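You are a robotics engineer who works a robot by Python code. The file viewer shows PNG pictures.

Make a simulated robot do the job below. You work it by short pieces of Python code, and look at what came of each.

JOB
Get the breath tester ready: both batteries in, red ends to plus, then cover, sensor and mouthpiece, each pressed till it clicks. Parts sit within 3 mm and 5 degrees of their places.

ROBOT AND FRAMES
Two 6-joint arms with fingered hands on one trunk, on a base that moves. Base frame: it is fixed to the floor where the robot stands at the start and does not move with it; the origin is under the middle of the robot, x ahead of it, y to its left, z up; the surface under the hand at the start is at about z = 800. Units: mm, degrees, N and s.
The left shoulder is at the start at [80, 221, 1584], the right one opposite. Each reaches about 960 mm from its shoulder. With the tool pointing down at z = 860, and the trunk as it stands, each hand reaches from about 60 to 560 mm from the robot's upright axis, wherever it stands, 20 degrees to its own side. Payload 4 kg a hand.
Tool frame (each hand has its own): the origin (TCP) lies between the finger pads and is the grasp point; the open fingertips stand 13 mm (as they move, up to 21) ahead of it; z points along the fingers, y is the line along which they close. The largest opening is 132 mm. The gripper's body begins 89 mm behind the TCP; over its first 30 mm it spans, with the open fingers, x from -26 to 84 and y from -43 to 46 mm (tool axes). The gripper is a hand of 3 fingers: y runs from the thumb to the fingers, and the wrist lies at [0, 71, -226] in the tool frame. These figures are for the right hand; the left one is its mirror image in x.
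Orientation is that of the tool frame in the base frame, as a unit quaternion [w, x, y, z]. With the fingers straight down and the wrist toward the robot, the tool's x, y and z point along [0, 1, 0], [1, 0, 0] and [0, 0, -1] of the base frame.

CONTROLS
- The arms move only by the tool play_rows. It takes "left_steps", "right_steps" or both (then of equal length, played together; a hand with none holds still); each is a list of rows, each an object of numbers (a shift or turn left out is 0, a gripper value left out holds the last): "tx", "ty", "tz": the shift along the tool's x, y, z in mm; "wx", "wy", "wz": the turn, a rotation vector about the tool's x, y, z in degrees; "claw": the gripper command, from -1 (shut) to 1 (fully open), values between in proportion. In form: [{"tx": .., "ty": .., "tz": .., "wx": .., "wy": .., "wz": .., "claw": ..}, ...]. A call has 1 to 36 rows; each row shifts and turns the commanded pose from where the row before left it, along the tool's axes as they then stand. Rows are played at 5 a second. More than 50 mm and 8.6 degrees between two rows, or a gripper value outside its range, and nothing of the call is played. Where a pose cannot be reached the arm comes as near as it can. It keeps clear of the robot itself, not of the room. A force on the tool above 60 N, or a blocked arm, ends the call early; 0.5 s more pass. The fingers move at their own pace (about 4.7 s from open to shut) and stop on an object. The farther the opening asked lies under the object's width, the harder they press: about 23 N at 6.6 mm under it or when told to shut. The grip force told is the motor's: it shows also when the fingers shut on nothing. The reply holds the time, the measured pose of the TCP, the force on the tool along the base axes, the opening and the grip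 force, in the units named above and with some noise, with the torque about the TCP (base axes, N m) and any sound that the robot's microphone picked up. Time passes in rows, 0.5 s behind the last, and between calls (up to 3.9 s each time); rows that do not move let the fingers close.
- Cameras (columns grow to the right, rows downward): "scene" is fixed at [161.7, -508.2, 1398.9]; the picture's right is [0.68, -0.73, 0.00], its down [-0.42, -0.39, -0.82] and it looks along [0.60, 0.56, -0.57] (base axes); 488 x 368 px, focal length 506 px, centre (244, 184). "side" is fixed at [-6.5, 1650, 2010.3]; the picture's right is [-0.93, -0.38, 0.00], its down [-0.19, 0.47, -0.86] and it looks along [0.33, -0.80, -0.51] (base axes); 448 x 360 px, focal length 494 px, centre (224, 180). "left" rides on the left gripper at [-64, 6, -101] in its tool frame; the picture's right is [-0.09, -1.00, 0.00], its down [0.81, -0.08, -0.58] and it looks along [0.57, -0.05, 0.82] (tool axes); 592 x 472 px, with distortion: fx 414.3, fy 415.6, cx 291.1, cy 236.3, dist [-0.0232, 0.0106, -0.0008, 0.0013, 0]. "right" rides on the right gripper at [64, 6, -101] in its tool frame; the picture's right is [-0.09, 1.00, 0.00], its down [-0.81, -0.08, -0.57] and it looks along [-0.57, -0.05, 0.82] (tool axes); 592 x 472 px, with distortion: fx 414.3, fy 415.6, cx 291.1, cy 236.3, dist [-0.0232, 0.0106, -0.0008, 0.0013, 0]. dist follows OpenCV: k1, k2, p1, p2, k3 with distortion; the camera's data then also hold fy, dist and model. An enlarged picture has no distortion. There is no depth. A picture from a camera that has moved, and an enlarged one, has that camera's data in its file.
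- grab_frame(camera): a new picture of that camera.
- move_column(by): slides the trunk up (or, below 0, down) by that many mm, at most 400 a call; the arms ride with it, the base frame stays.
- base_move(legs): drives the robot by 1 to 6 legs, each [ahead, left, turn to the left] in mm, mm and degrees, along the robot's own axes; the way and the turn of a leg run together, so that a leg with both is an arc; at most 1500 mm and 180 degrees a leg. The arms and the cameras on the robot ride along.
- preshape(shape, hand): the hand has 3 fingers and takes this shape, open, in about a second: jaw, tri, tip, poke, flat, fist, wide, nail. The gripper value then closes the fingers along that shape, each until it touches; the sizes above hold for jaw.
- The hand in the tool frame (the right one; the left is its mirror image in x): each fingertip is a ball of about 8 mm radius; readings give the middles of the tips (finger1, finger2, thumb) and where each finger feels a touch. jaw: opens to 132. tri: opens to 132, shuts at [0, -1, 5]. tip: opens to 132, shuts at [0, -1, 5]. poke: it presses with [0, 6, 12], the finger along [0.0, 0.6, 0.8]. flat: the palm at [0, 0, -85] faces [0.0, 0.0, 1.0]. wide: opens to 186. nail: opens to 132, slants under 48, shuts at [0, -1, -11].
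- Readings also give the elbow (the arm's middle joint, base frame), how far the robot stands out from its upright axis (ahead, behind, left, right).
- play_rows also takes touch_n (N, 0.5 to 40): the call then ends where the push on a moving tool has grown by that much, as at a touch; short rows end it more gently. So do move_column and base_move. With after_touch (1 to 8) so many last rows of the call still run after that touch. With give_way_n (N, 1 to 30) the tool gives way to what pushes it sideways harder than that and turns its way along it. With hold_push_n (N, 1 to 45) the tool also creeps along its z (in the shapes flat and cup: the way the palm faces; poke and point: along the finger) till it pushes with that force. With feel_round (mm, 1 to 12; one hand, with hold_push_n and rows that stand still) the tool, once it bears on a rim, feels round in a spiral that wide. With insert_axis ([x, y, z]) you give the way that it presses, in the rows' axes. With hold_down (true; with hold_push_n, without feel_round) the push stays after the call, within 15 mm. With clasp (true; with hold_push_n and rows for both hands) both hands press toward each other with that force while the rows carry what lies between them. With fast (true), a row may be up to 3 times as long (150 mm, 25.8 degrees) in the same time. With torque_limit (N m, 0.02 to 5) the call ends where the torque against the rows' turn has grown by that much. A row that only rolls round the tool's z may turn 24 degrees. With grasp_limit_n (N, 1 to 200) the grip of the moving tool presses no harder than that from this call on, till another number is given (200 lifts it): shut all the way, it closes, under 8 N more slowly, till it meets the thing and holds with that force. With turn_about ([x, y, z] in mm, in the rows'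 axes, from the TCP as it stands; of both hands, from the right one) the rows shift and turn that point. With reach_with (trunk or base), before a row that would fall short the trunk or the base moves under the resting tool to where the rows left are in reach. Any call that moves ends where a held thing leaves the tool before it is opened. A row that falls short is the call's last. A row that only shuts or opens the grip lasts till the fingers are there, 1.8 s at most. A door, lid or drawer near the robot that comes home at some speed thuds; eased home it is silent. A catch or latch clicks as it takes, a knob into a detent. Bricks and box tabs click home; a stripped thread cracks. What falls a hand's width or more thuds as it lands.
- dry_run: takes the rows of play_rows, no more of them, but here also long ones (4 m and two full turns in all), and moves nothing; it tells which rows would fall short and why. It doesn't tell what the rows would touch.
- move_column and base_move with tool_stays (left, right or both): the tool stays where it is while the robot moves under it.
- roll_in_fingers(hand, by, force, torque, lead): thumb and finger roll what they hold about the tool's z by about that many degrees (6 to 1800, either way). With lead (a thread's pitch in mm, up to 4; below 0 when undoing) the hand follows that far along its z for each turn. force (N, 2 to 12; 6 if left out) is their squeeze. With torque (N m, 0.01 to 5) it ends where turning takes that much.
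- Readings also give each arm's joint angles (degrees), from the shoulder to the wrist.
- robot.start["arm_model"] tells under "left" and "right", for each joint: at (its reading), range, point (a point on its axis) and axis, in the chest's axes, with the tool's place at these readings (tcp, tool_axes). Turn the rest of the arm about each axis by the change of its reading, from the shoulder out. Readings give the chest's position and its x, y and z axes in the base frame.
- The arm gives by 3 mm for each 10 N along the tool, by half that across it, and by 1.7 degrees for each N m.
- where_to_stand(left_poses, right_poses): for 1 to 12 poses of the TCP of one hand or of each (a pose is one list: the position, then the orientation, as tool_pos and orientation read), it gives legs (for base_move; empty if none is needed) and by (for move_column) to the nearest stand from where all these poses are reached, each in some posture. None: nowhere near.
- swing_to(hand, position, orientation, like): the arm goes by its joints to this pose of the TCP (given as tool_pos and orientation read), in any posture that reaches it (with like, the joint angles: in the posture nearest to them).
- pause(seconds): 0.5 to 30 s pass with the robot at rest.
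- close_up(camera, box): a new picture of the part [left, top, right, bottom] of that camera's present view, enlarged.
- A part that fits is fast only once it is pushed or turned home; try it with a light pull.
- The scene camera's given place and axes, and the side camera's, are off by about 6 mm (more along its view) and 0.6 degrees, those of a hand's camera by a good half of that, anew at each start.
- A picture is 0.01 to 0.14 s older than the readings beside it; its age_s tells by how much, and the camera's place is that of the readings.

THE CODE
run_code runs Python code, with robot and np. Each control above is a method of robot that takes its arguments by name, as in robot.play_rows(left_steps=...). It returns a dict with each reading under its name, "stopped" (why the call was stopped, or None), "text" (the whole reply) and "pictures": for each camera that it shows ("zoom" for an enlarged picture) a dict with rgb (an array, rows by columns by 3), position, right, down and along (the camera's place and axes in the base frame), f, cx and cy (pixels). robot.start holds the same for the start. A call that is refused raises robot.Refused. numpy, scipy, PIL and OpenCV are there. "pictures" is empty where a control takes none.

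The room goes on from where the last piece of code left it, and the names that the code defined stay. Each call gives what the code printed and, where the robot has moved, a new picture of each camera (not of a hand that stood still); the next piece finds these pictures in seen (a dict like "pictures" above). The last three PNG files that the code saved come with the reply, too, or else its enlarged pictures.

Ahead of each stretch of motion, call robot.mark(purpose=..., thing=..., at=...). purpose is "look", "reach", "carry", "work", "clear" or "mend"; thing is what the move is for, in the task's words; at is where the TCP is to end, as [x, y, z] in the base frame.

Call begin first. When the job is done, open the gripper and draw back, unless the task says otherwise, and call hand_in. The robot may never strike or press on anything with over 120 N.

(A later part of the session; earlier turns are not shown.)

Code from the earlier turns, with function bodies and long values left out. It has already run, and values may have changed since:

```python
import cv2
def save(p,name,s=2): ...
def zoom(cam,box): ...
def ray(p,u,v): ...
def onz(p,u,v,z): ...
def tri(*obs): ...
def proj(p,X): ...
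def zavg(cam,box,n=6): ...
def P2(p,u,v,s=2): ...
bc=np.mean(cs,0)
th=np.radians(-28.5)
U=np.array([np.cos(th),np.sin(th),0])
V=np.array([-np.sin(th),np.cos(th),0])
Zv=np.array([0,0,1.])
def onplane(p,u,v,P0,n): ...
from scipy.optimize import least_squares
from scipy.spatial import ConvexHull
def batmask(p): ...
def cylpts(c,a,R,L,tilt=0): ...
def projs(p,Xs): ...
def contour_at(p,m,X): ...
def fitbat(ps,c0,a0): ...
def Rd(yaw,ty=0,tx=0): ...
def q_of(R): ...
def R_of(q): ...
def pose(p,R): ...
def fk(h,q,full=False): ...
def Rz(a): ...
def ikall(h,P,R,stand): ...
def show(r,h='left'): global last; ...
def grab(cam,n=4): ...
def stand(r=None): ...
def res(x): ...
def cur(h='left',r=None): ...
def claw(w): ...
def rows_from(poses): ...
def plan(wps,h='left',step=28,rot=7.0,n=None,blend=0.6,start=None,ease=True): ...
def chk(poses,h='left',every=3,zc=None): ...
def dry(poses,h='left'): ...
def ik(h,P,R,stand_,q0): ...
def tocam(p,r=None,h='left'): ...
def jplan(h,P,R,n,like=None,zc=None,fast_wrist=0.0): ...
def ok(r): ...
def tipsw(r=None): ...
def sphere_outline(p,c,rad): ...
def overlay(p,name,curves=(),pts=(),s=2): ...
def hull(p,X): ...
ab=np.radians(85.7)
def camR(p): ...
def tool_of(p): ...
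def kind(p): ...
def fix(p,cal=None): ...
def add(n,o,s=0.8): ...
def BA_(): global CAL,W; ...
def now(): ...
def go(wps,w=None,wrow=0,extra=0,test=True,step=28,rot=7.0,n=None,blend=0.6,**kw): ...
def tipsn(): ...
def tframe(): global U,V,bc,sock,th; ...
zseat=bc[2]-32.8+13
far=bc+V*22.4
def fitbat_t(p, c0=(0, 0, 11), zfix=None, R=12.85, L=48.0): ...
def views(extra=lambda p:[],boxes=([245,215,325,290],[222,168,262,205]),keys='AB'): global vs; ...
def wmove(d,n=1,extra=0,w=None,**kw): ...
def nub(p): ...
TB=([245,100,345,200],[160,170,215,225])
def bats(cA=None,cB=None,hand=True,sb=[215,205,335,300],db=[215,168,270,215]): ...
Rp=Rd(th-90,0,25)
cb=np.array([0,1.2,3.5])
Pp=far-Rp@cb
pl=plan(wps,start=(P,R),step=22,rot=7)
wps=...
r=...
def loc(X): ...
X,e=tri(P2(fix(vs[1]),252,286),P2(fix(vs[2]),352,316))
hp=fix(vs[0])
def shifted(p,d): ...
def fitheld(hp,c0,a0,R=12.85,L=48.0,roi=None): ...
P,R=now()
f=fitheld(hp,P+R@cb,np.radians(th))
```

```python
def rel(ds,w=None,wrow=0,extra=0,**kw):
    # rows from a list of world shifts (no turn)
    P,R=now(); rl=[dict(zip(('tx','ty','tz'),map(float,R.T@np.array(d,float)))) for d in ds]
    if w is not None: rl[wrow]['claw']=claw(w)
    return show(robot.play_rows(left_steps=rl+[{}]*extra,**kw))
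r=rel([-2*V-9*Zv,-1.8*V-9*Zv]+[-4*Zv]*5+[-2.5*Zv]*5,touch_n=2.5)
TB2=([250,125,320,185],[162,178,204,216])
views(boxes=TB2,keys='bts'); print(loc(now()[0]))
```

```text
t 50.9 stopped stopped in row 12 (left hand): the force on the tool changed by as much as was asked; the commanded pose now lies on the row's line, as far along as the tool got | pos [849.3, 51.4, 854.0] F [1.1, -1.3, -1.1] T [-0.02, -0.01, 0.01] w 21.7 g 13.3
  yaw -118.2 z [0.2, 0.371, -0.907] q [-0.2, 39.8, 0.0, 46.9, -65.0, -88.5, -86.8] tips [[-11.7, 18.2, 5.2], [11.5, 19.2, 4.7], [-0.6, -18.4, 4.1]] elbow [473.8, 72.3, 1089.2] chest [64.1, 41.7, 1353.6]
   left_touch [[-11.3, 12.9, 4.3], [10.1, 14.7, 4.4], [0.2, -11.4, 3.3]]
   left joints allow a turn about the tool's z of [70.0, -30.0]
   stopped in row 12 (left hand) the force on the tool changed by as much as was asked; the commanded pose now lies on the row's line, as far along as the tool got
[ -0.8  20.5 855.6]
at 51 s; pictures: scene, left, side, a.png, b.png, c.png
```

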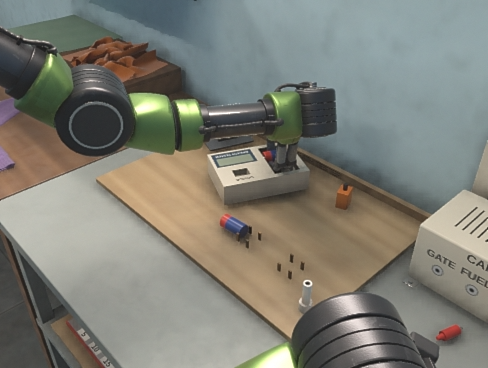

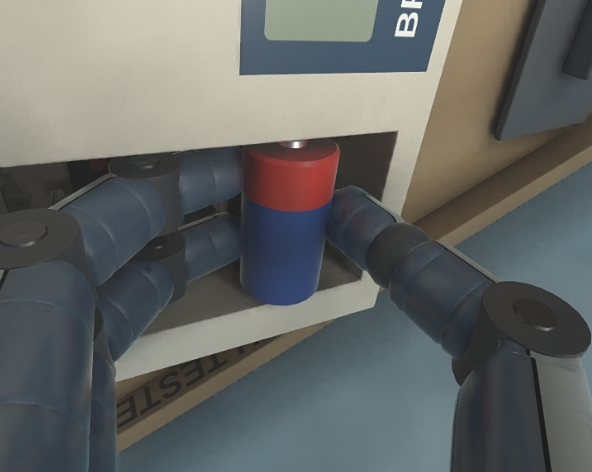

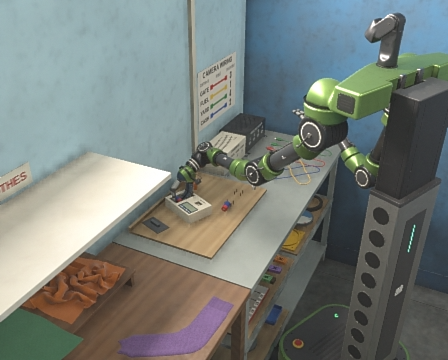

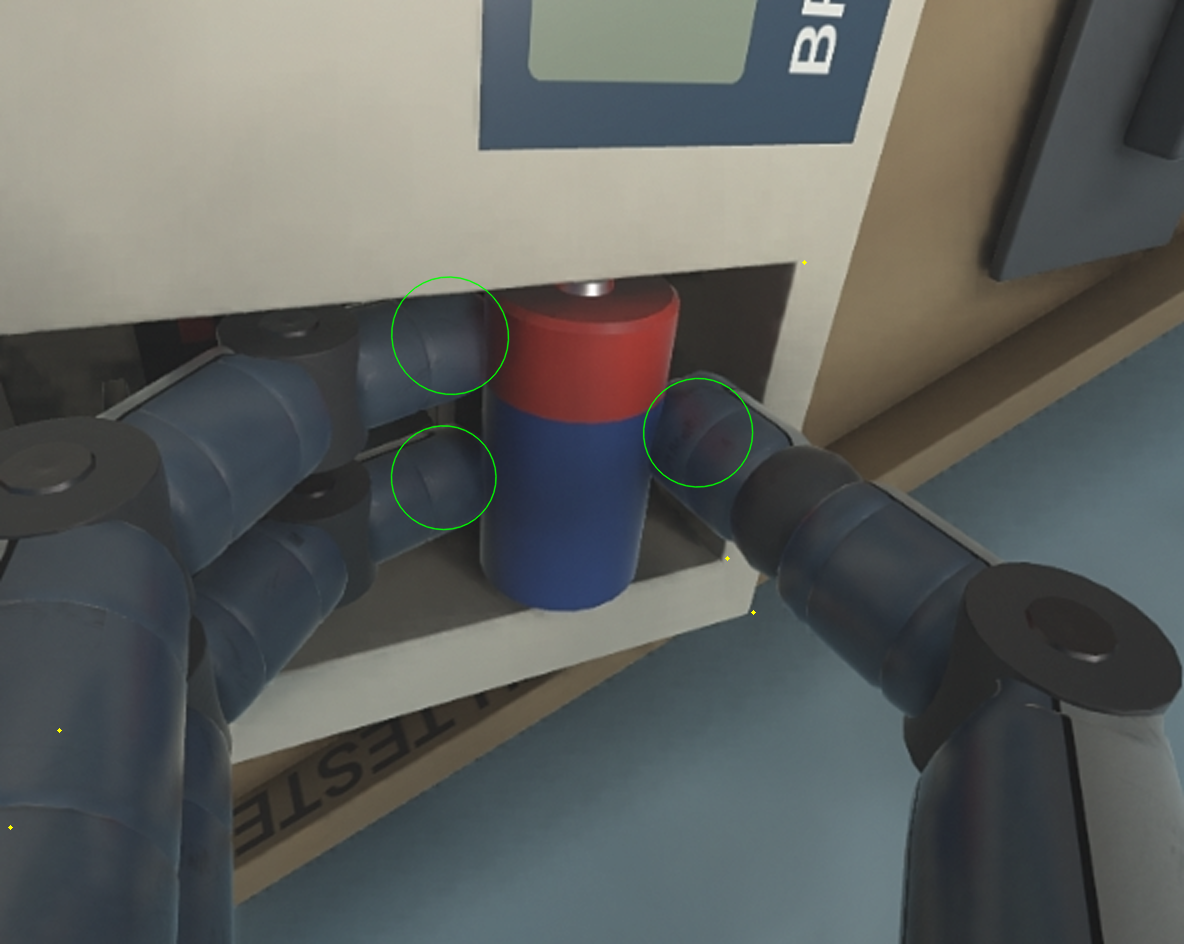

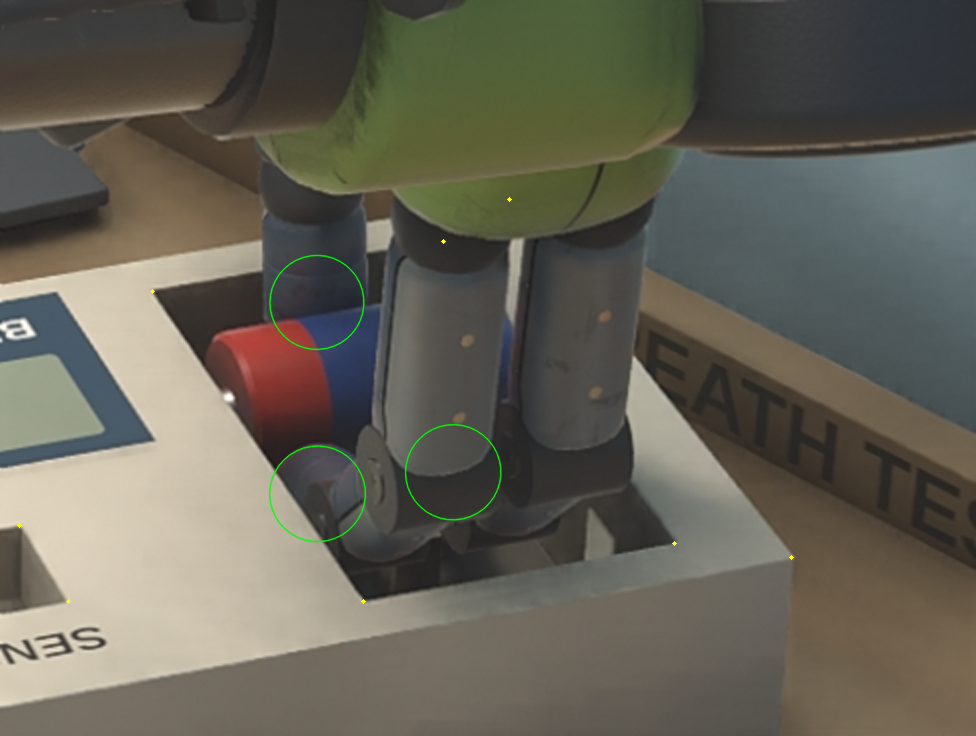

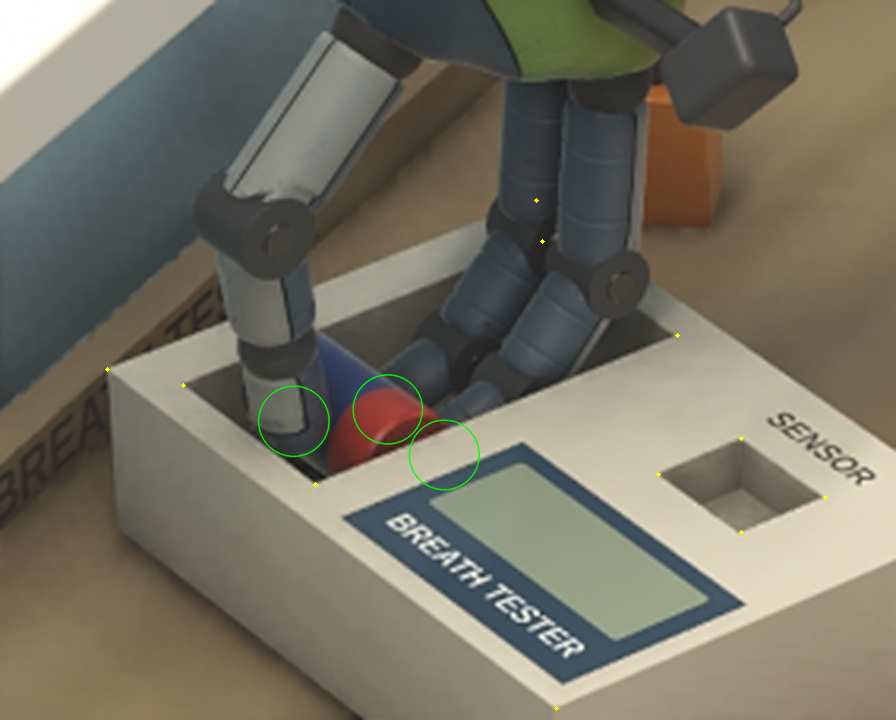

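```python
r=rel([0.7*U-0.5*Zv,-1.5*Zv,-1.5*Zv,-1*Zv],touch_n=3)
r=rel([-0.8*V+0.3*Zv,-0.8*V+0.3*Zv],w=28.5,extra=1)
views(boxes=TB2,keys='bts'); print(loc(now()[0]))
```

```text
t 52.3 stopped stopped in row 4 (left hand): the force on the tool changed by as much as was asked; the commanded pose now lies on the row's line, as far along as the tool got | pos [849.4, 50.8, 853.7] F [-1.1, -0.7, 1.0] T [-0.06, -0.02, 0.0] w 22.5 g 13.8
  yaw -118.1 z [0.198, 0.371, -0.907] q [-0.2, 40.1, 0.0, 45.9, -65.0, -88.3, -86.2] tips [[-11.7, 18.2, 5.2], [11.7, 18.0, 4.8], [-0.6, -18.4, 4.1]] elbow [475.7, 71.2, 1089.5] chest [63.4, 40.3, 1352.6]
   left_touch [[-12.3, 13.3, 3.7], [10.5, 15.0, 4.4], [-0.7, -13.8, 4.2]]
   left joints allow a turn about the tool's z of [70.0, -30.0]
   stopped in row 4 (left hand) the force on the tool changed by as much as was asked; the commanded pose now lies on the row's line, as far along as the tool got
t 53.6 stopped None | pos [849.5, 49.7, 853.2] F [-0.4, 1.1, 0.3] T [-0.01, 0.02, 0.03] w 29.2 g 0.0
  yaw -118.1 z [0.2, 0.374, -0.905] q [-0.3, 40.3, 0.0, 45.6, -65.0, -88.3, -86.1] tips [[-12.4, 22.5, 5.1], [12.0, 21.9, 4.9], [1.0, -21.9, 3.1]] elbow [471.4, 72.8, 1090.6] chest [64.7, 40.3, 1353.1]
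   left joints allow a turn about the tool's z of [70.0, -30.0]
[  1.4  17.9 852.4]
at 54 s; pictures: scene, left, side, a.png, b.png, c.png
```

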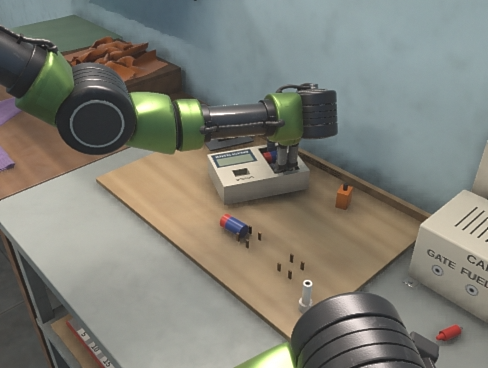

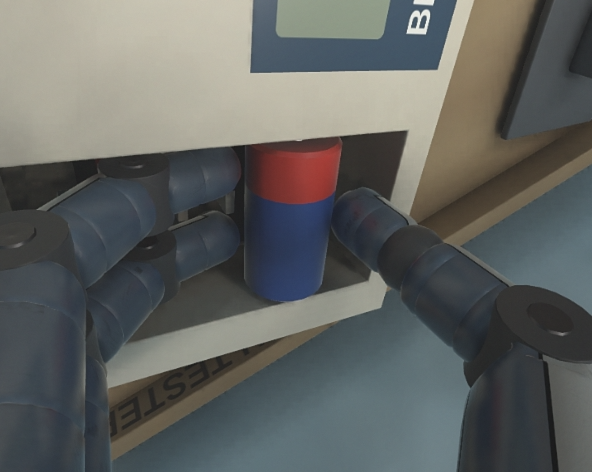

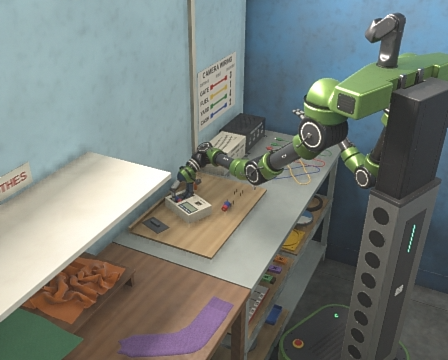

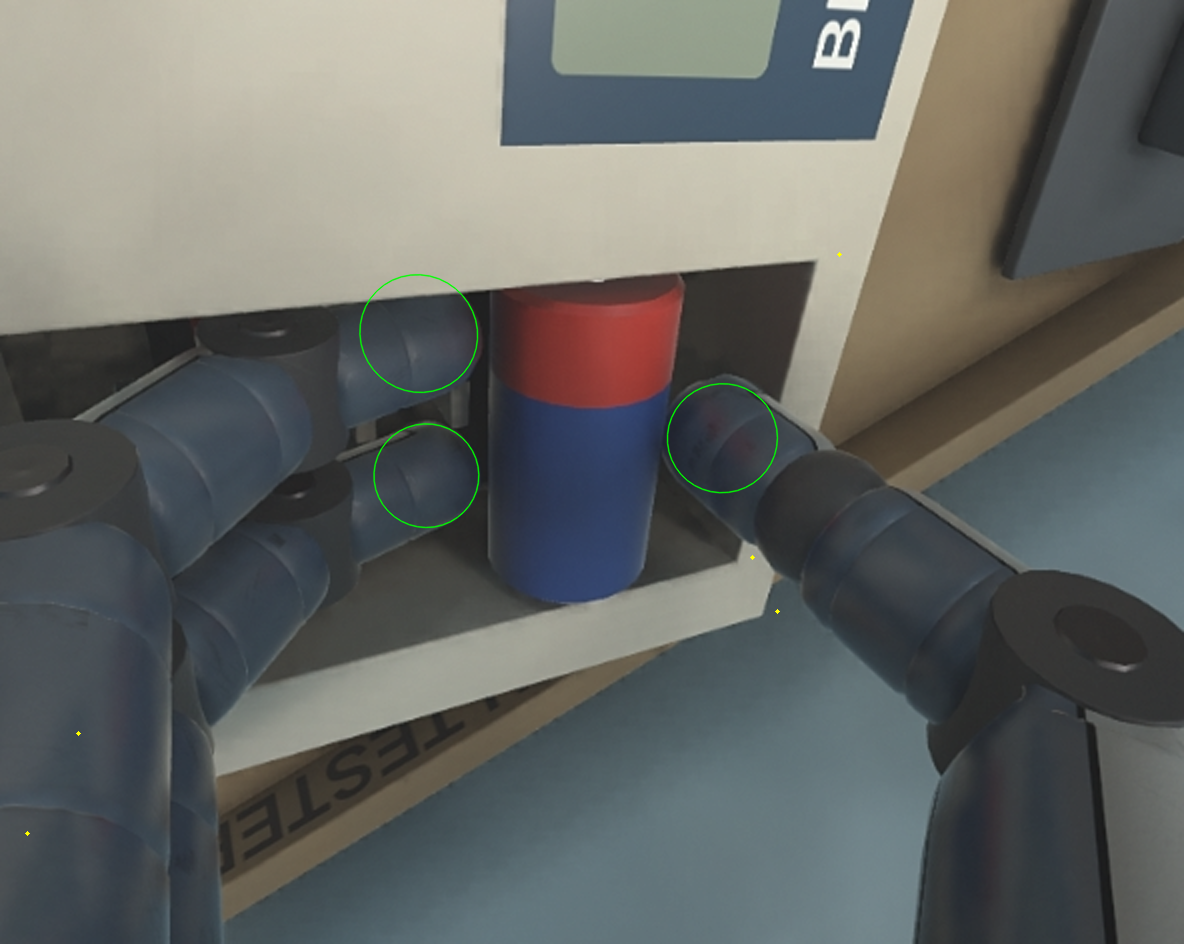

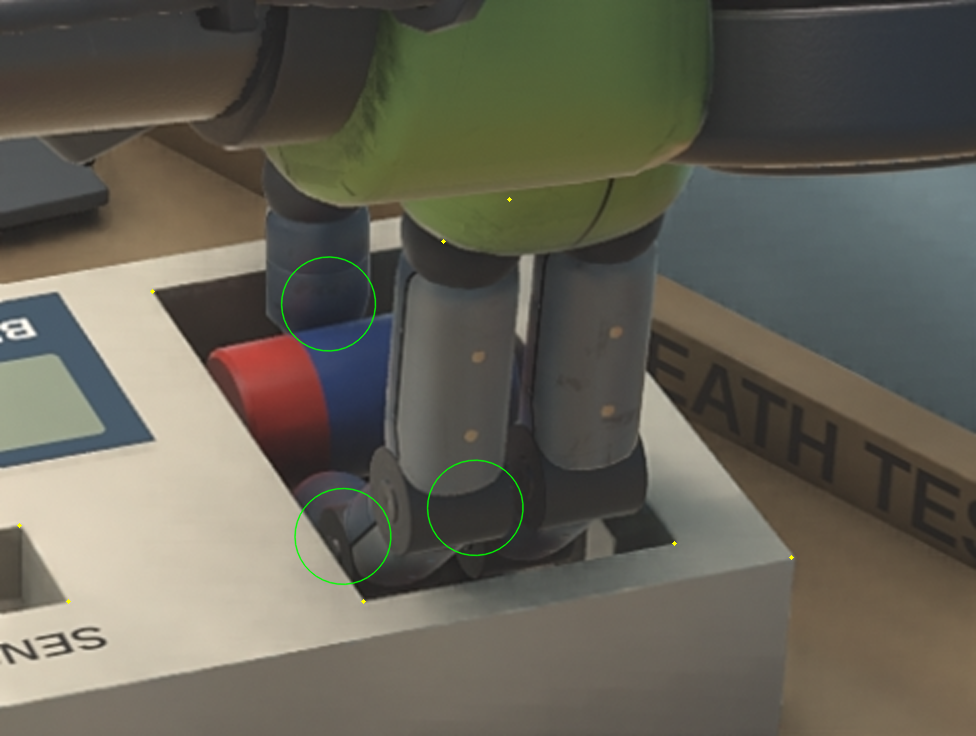

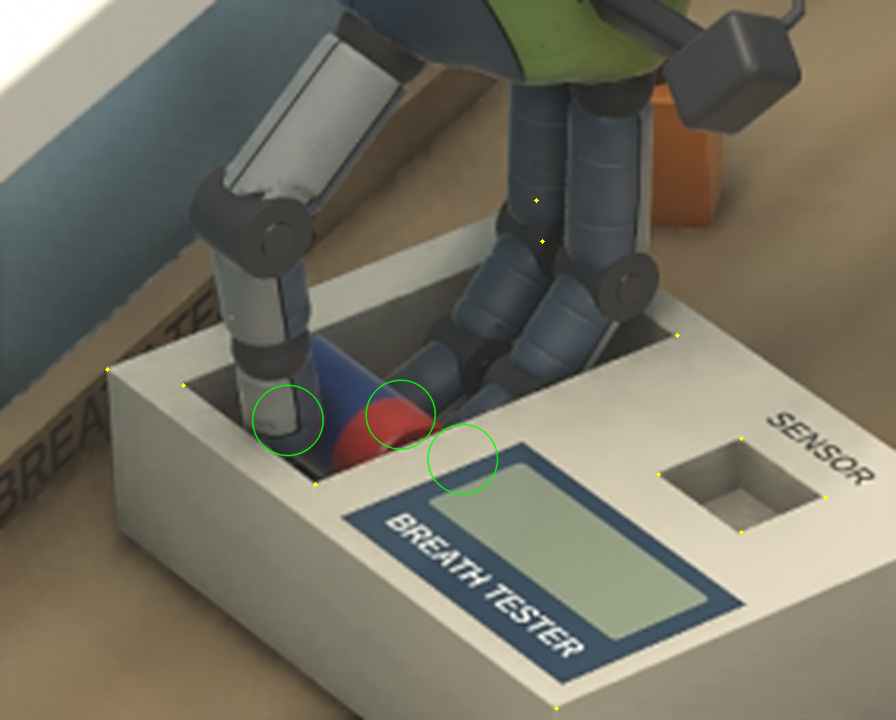

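```python
def hand_shift(p,obs):
    # shift d to add to the reported hand pose so that known points fall on their pixels (2x coordinates)
    def res(d): return np.r_[np.concatenate([proj(shifted(p,d),W[k])-np.array(P2(p,*uv)[1:]) for k,uv in obs.items()]),d/3]
    r=least_squares(res,np.zeros(3)); return r.x,r.fun
hp=fix(vs[0]); d,e=hand_shift(hp,{'bay_l':(815,261),'bay_f':(737,561),'top_far':(763,615)}); print(d,e)
P,R=now(); Pt=P+d; f=fitheld(shifted(hp,d),Pt+R@cb,np.radians(th)); print('tcp',loc(Pt),'bat',loc(f[0]),f[1:],R.T@(f[0]-Pt))
Rq=Rd(th-90,0,3); Pq=bc+21.8*V; Pq[2]=881
robot.mark(purpose='work',thing='first battery',at=[Pq[0],Pq[1],866])
r=go([(P-24*R[:,2],R),(Pq-d,Rq)],w=0,wrow=3,step=10,rot=7,blend=0.4,extra=1)
views(boxes=TB2,keys='bts'); print(loc(now()[0]))
```

```text
[-0.2  2.6  1.3] [ 1.   0.2 -0.6 -0.1 -0.7 -0.2 -0.1  0.9  0.4]
tcp [ -0.   20.1 853.7] bat [  6.3  25.9 845.2] (np.float64(-28.20637935961113), np.float64(1.6989560863000612)) [ 6.3 -1.7 10.1]
t 55.8 stopped None | pos [850.4, 51.2, 880.0] F [0.5, 0.4, -0.6] T [-0.02, 0.01, -0.02] w 0.2 g 9.1
  yaw -119.0 z [0.023, 0.042, -0.999] q [7.2, 39.9, 0.0, 58.8, -42.2, -90.9, -101.7] tips [[-11.8, 4.8, 6.0], [12.2, 5.9, 4.5], [-0.2, -6.0, 3.6]] elbow [486.2, 105.5, 1088.5] chest [64.8, 40.4, 1353.1]
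   left joints allow a turn about the tool's z of [60.0, -50.0]
  cam-derived [851.5  52.7 879.5] aim [852.8  51.6 879.7]
[ -0.3  20.  879.5]
at 56 s; pictures: scene, left, side, a.png, b.png, c.png
```

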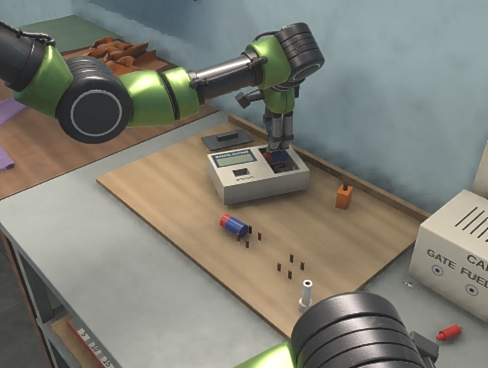

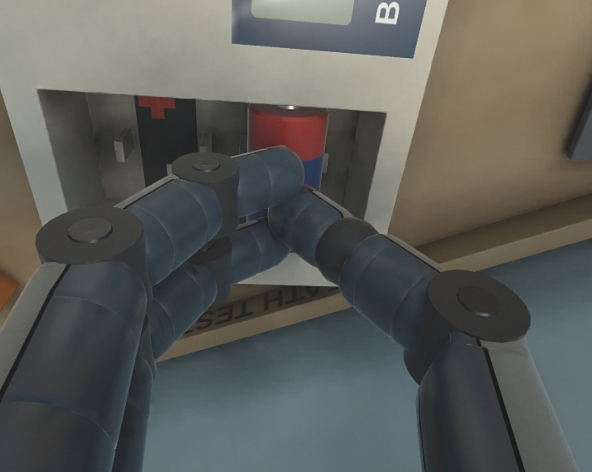

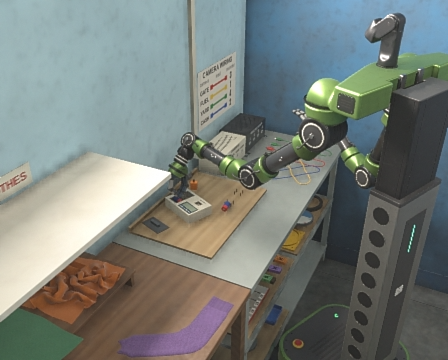

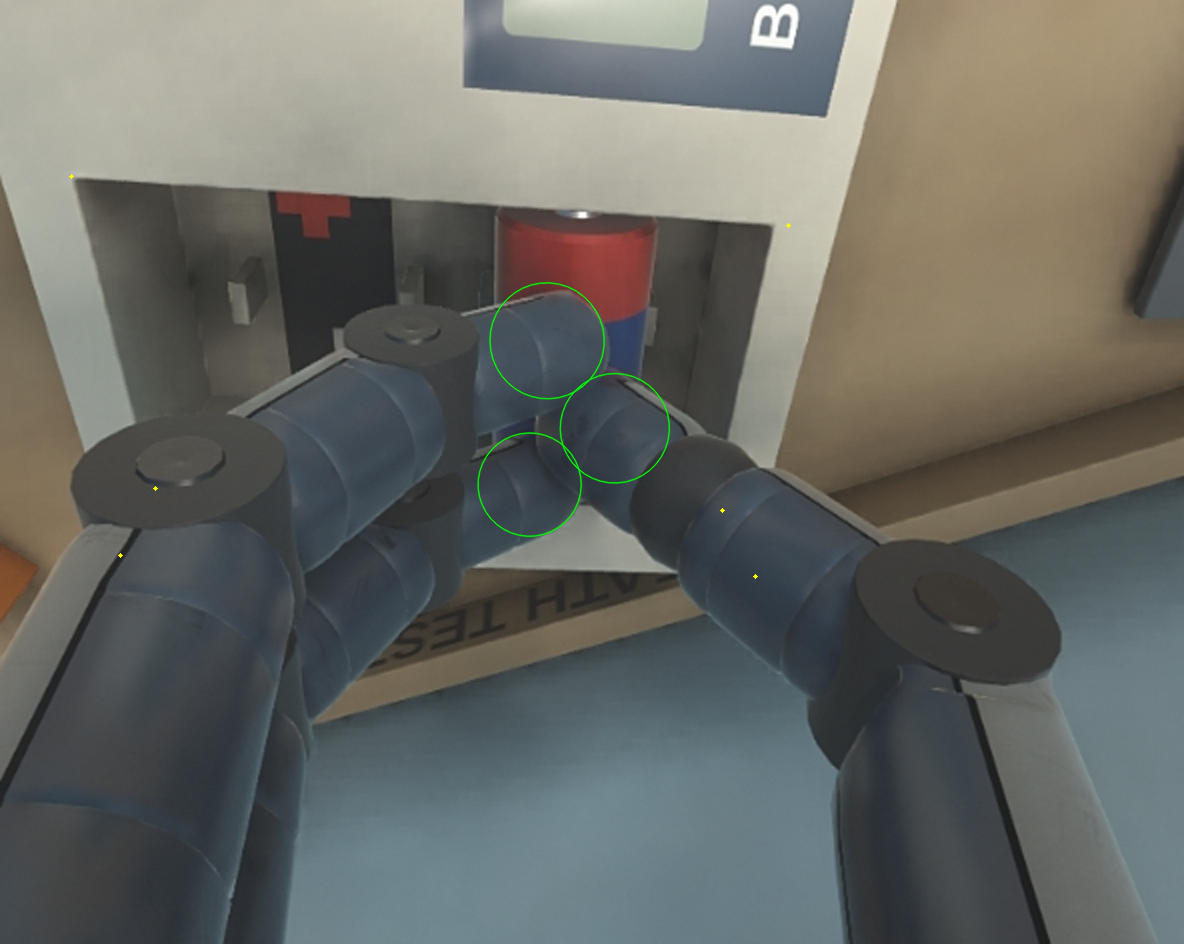

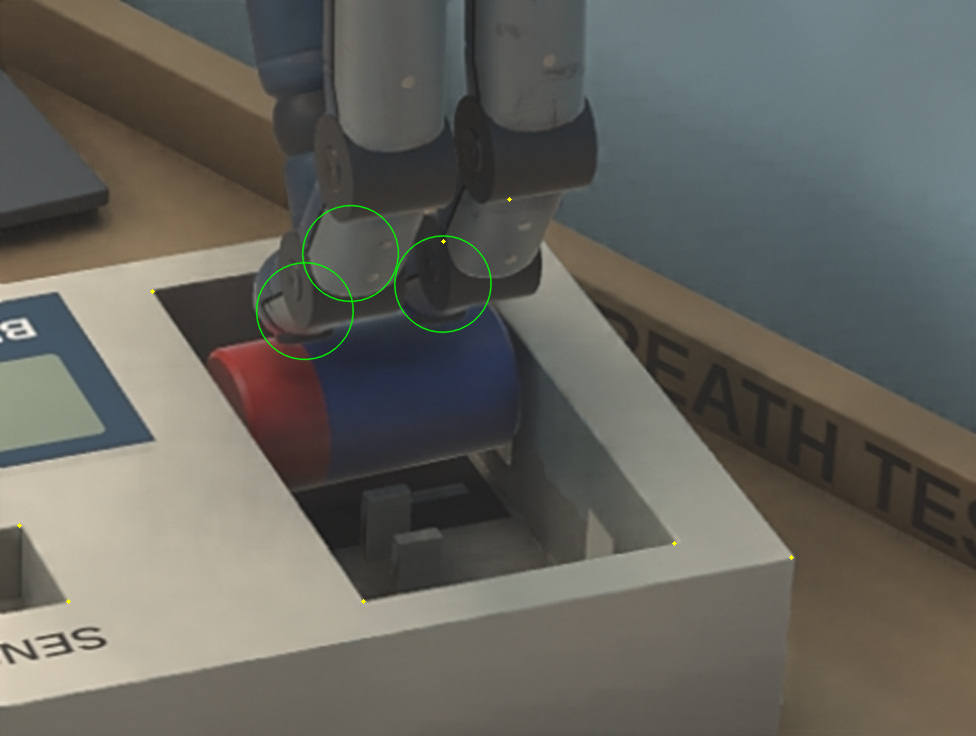

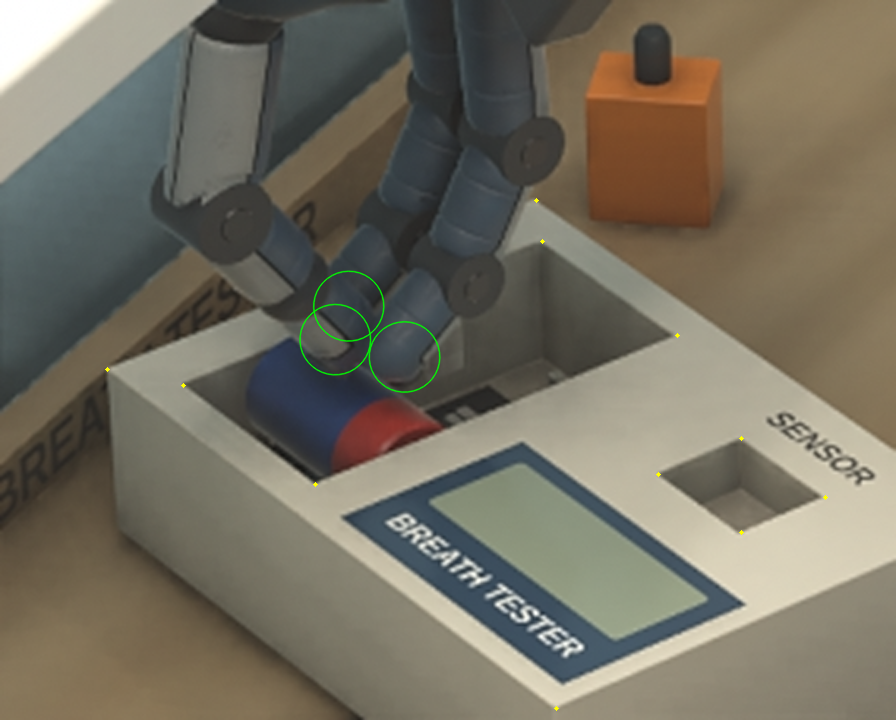

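```python
r=rel([-3*Zv]*2+[-2*Zv]*9,touch_n=24)
print(r['text'][-600:])
views(boxes=TB2,keys='bts'); print(loc(now()[0]))
```

```text
t 58.5 stopped None | pos [848.6, 50.3, 863.6] F [-3.2, -0.3, 14.2] T [0.01, 0.01, -0.01] w 0.2 g 14.2
  yaw -118.7 z [0.025, 0.043, -0.999] q [7.2, 40.0, 0.0, 55.7, -42.3, -88.6, -99.5] tips [[-11.4, 2.2, 4.5], [12.2, 2.3, 4.0], [0.1, -1.9, 2.3]] elbow [487.6, 104.9, 1090.8] chest [61.4, 40.3, 1353.3]
   left joints allow a turn about the tool's z of [60.0, -40.0]
   heard snap
t_torque: [0.01, 0.01, 0.01]
right_gripper_width: 131.8
right_grasp_force: 0.1
right_shape: jaw
right_fingertips: [[11.6, 74.6, 5.5], [-12.1, 74.1, 4.7], [-0.3, -74.9, 3.7]]
right_joint angles: [10.5, 7.5, 0.0, 115.2, 0.5, -87.6, -0.6]
right_elbow: [96.3, -243.6, 987.6]
left joints allow a turn about the tool's z of: [60.0, -40.0]
trunk travel left (down, up): [-606.0, 234.0]
robot x, y, heading: [57.9, 44.8, -28.2]
stands out: [736.0, 290.0, 428.0, 353.0]
chest position: [61.4, 40.3, 1353.3]
chest axes: [[0.8828, -0.4698, -0.0013], [0.4698, 0.8828, 0.0008], [0.0007, -0.0013, 1.0]]
heard: snap
[ -0.5  20.1 863.4]
at 59 s; pictures: scene, left, side, a.png, b.png, c.png
```

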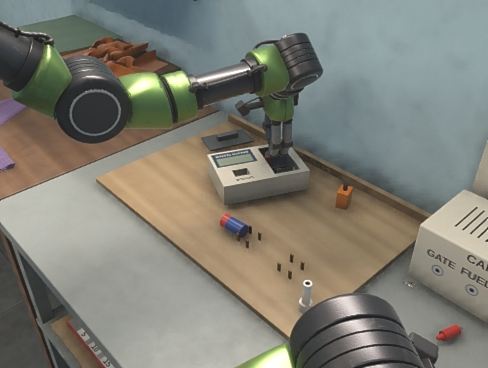

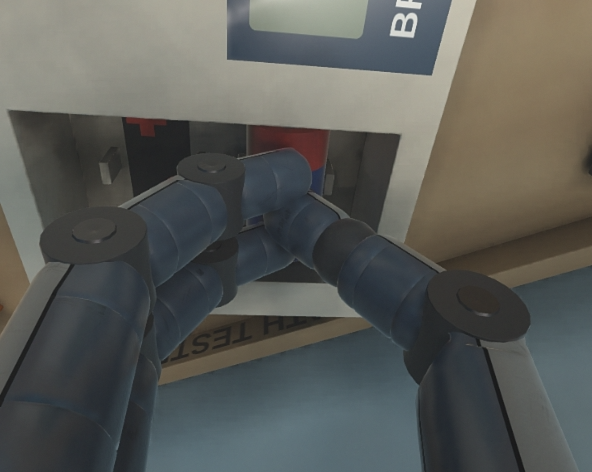

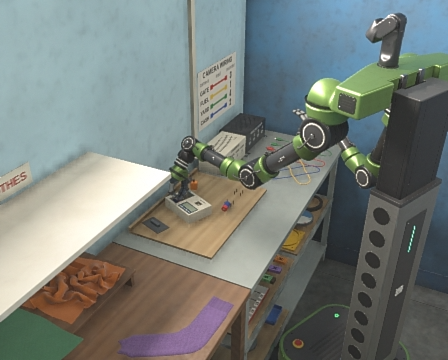

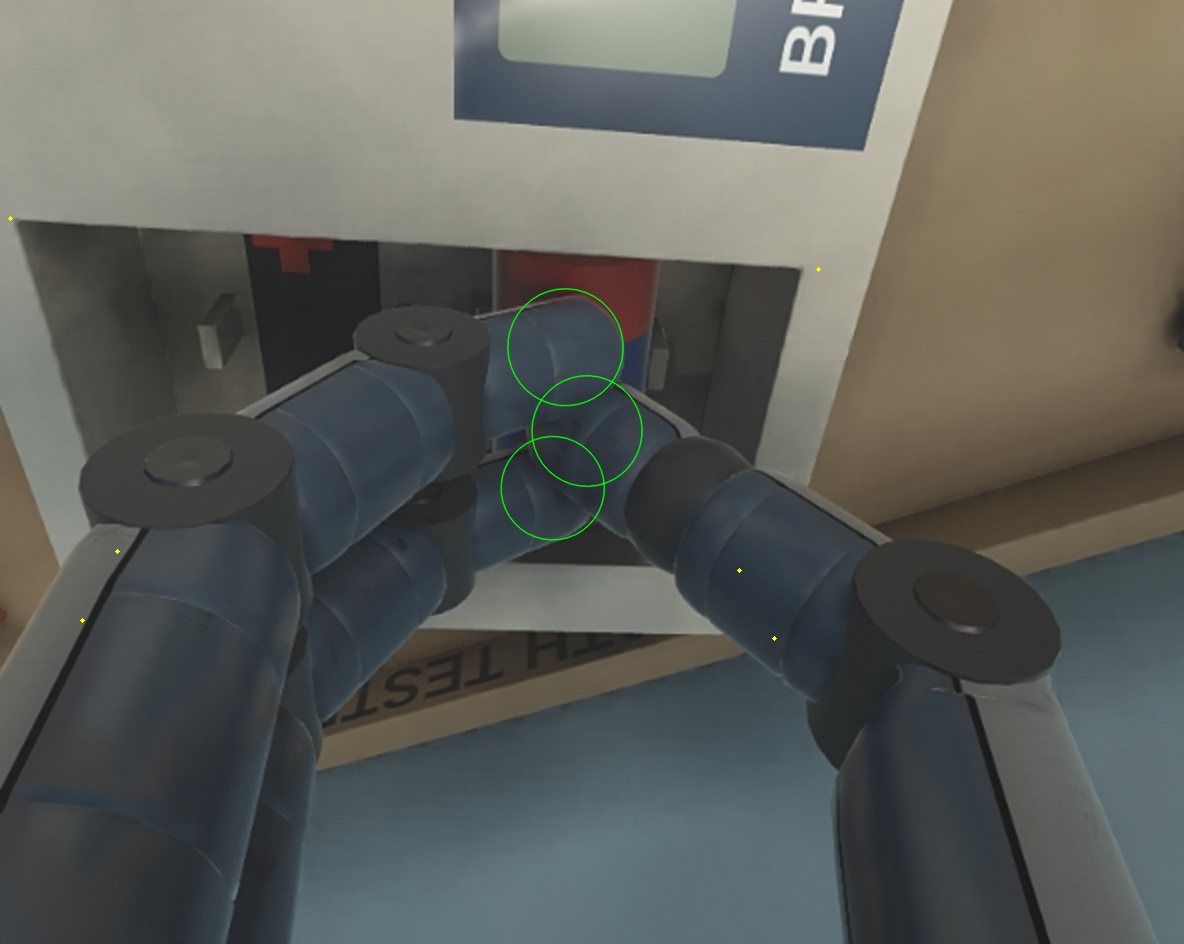

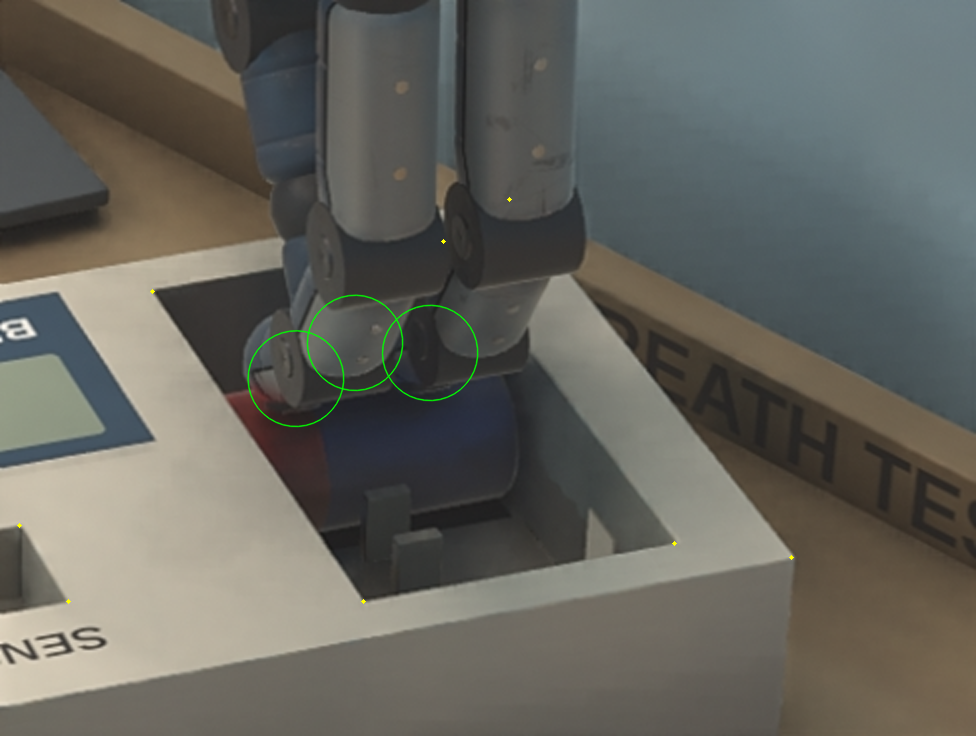

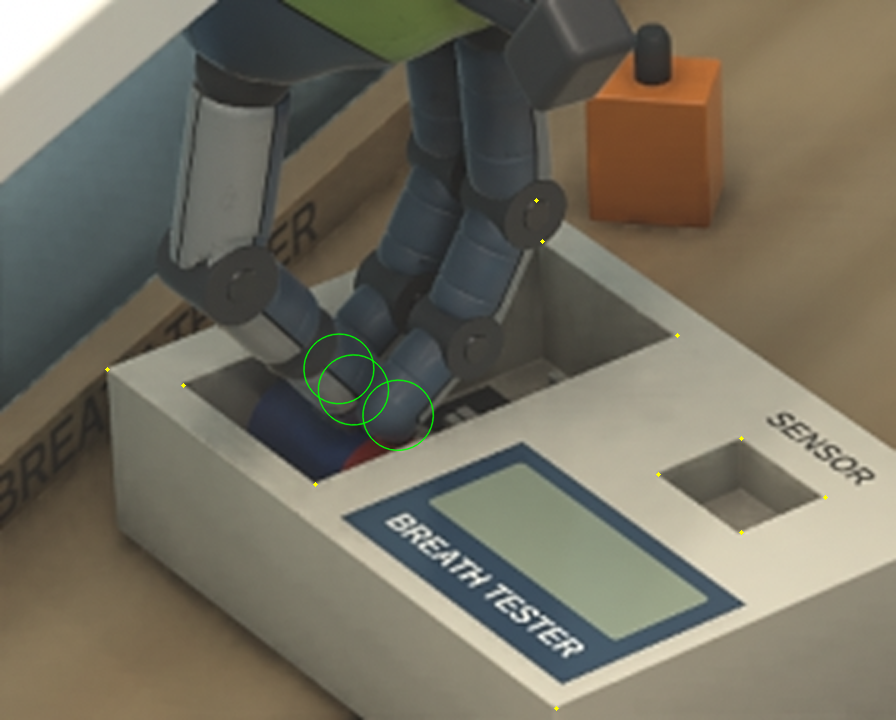

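```python
A2=np.array([657.5,-17.3,825.7]); Rg=Rd(181.9); Pg=A2+[0,0,5.8]
robot.mark(purpose='reach',thing='second battery',at=Pg.tolist())
P,R=now()
r=go([(P+[0,0,42],R),([690,-10,906],Rd(188)),(Pg+[0,0,58],Rg),(Pg+[0,0,38],Rg)],w=38,wrow=3,step=26,rot=7.5,blend=0.5)
ps=bats(sb=[205,190,300,262]); fa=fitbat(ps[1:2]+ps[2:],A2,ab); print('A',fa)
hp=ps[2]; P,R=now(); f=fitheld(hp,A2,np.radians(91.9)); print(f)
fs=far.copy(); fs=bc+21.9*V+0.9*U; fs[2]=zseat
views(lambda p:[hull(p,cylpts(f[0],np.radians(f[1]),13,48)),hull(p,cylpts(fs,np.radians(th),13,48))],boxes=([195,130,345,260],[165,170,255,225]),keys='ABbts')
```

```text
t 61.9 stopped None | pos [655.1, -19.5, 862.4] F [0.3, -0.9, 0.0] T [0.01, -0.01, 0.02] w 37.7 g 0.1
  yaw -178.2 z [-0.004, 0.001, -1.0] q [-4.5, 7.0, 0.0, 106.9, -21.5, -80.1, -148.5] tips [[-12.1, 26.3, 6.1], [11.7, 26.7, 5.4], [0.0, -28.0, 4.4]] elbow [305.9, 154.7, 987.9] chest [64.1, 40.9, 1354.5]
   left joints allow a turn about the tool's z of [20.0, -60.0]
  cam-derived [655.1 -18.6 863.3] aim [657.5 -17.3 869.5]
A (array([657.2, -19. , 826. ]), np.float64(91.51105003023183), array([12.7, 48.3]), np.float64(0.9500016720568426))
(array([657.8, -19.6, 824.1]), np.float64(93.07532362255317), np.float64(0.7896347386789703))
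at 62 s; pictures: scene, left, side, a.png, b.png, c.png
```

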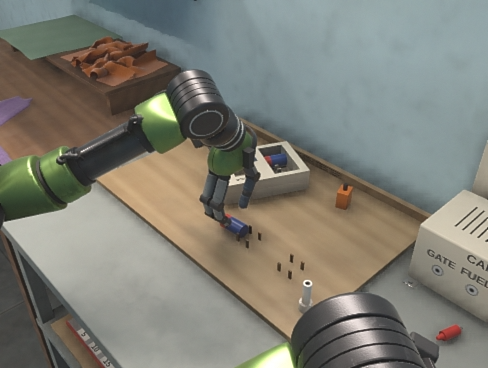

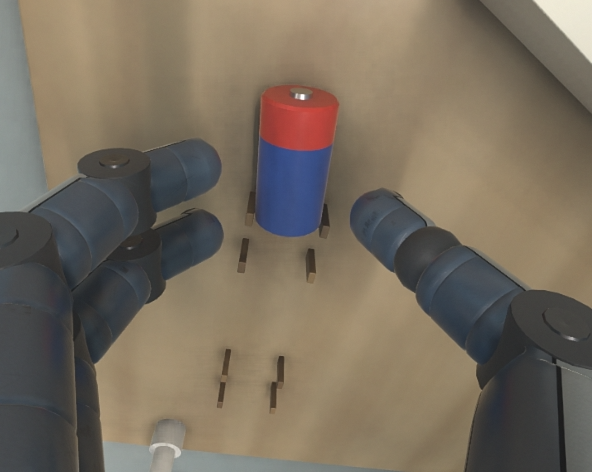

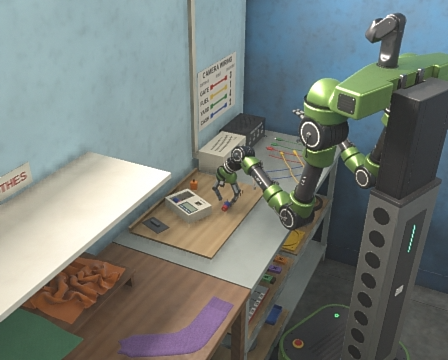

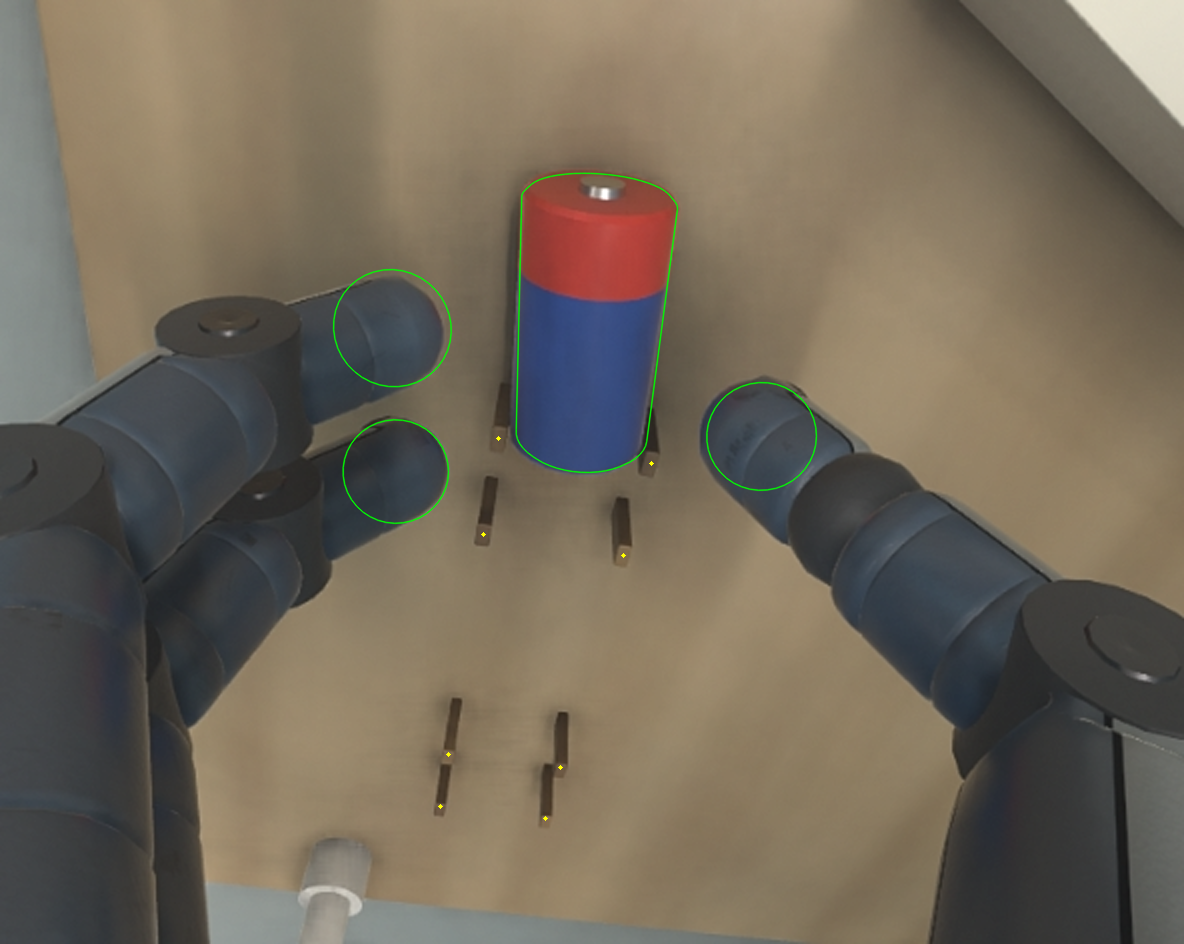

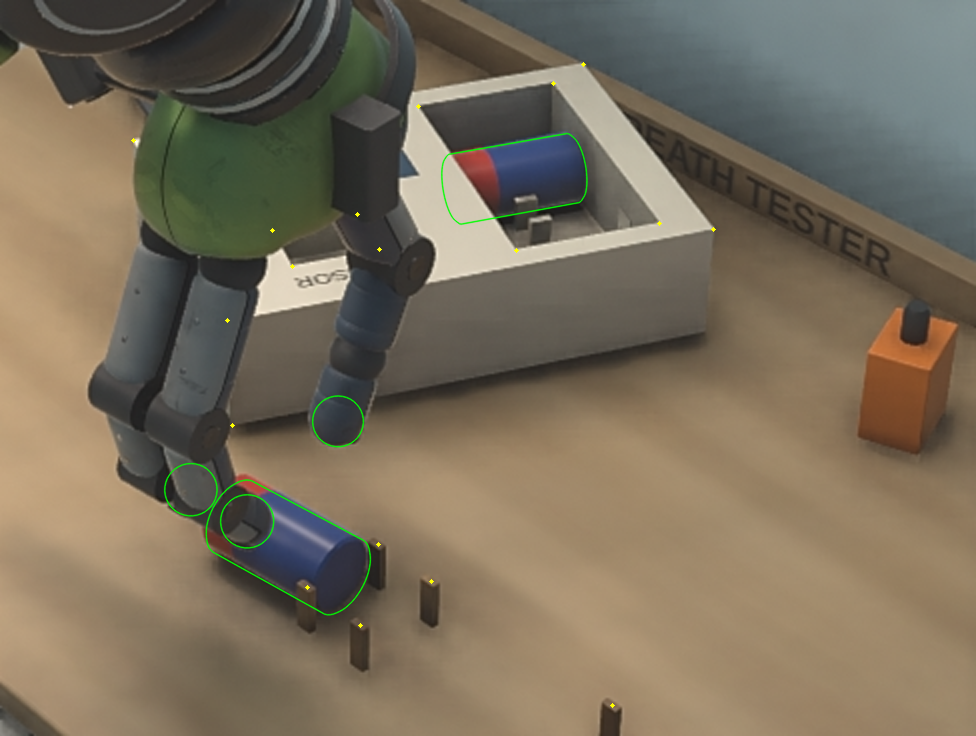

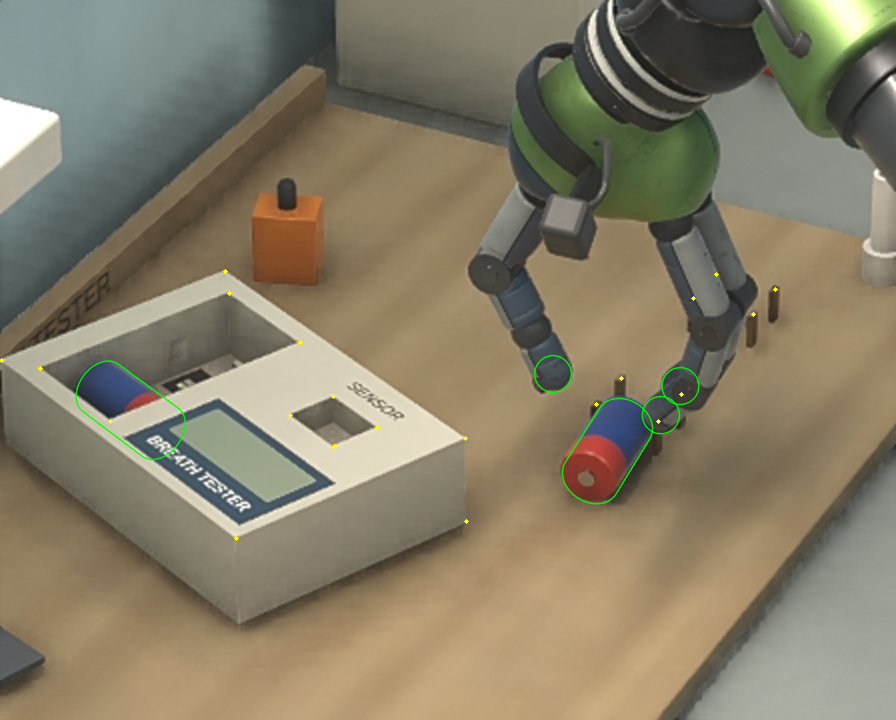

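```python
Pg=np.array([657.5,-17.6,831.3])
r=go([(Pg+[0,0,16],Rg),(Pg,Rg)],step=11)
if ok(r) and 'left_touch' not in r:
    r=show(robot.play_rows(left_steps=[{'claw':-1},{}],grasp_limit_n=14))
views(boxes=([195,175,295,260],[200,175,255,220]),keys='AB')
P,R=now(); f=fitheld(fix(vs[0]),A2,np.radians(91.9)); print(f,R.T@(f[0]-P))
```

```text
t 63.1 stopped None | pos [656.7, -18.9, 831.0] F [0.6, -0.3, -0.4] T [0.01, 0.0, 0.02] w 37.7 g 0.0
  yaw -177.7 z [0.0, -0.003, -1.0] q [-4.1, 5.9, 0.0, 102.6, -21.9, -74.8, -146.2] tips [[-12.1, 26.3, 6.1], [11.7, 26.7, 5.4], [0.0, -28.0, 4.4]] elbow [297.3, 159.1, 986.1] chest [64.1, 40.9, 1354.5]
   left joints allow a turn about the tool's z of [20.0, -70.0]
  cam-derived [660.  -18.  829.8] aim [657.5 -17.6 831.3]
t 64.5 stopped None | pos [656.5, -18.8, 829.3] F [-0.3, 0.9, -0.1] T [0.02, 0.03, -0.01] w 21.0 g 14.4
  yaw -177.7 z [0.0, -0.003, -1.0] q [-4.1, 5.8, 0.0, 102.6, -21.9, -74.7, -146.2] tips [[-11.4, 18.0, 4.4], [12.4, 19.1, 6.0], [0.3, -19.1, 2.8]] elbow [300.2, 159.3, 981.1] chest [64.1, 40.9, 1354.5]
   left_mean force [-0.02, 0.04, 0.06]
   left_touch [[-11.6, 13.4, 5.6], [12.4, 13.5, 4.8], [-0.1, -13.2, 4.1]]
   right_mean force [0.14, -0.14, -0.15]
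   left joints allow a turn about the tool's z of [20.0, -70.0]
(array([658.3, -18.1, 824.5]), np.float64(91.47503675196508), np.float64(0.6668599840279539)) [1.4 0.2 4.6]
at 65 s; pictures: scene, left, side, a.png, b.png, c.png
```

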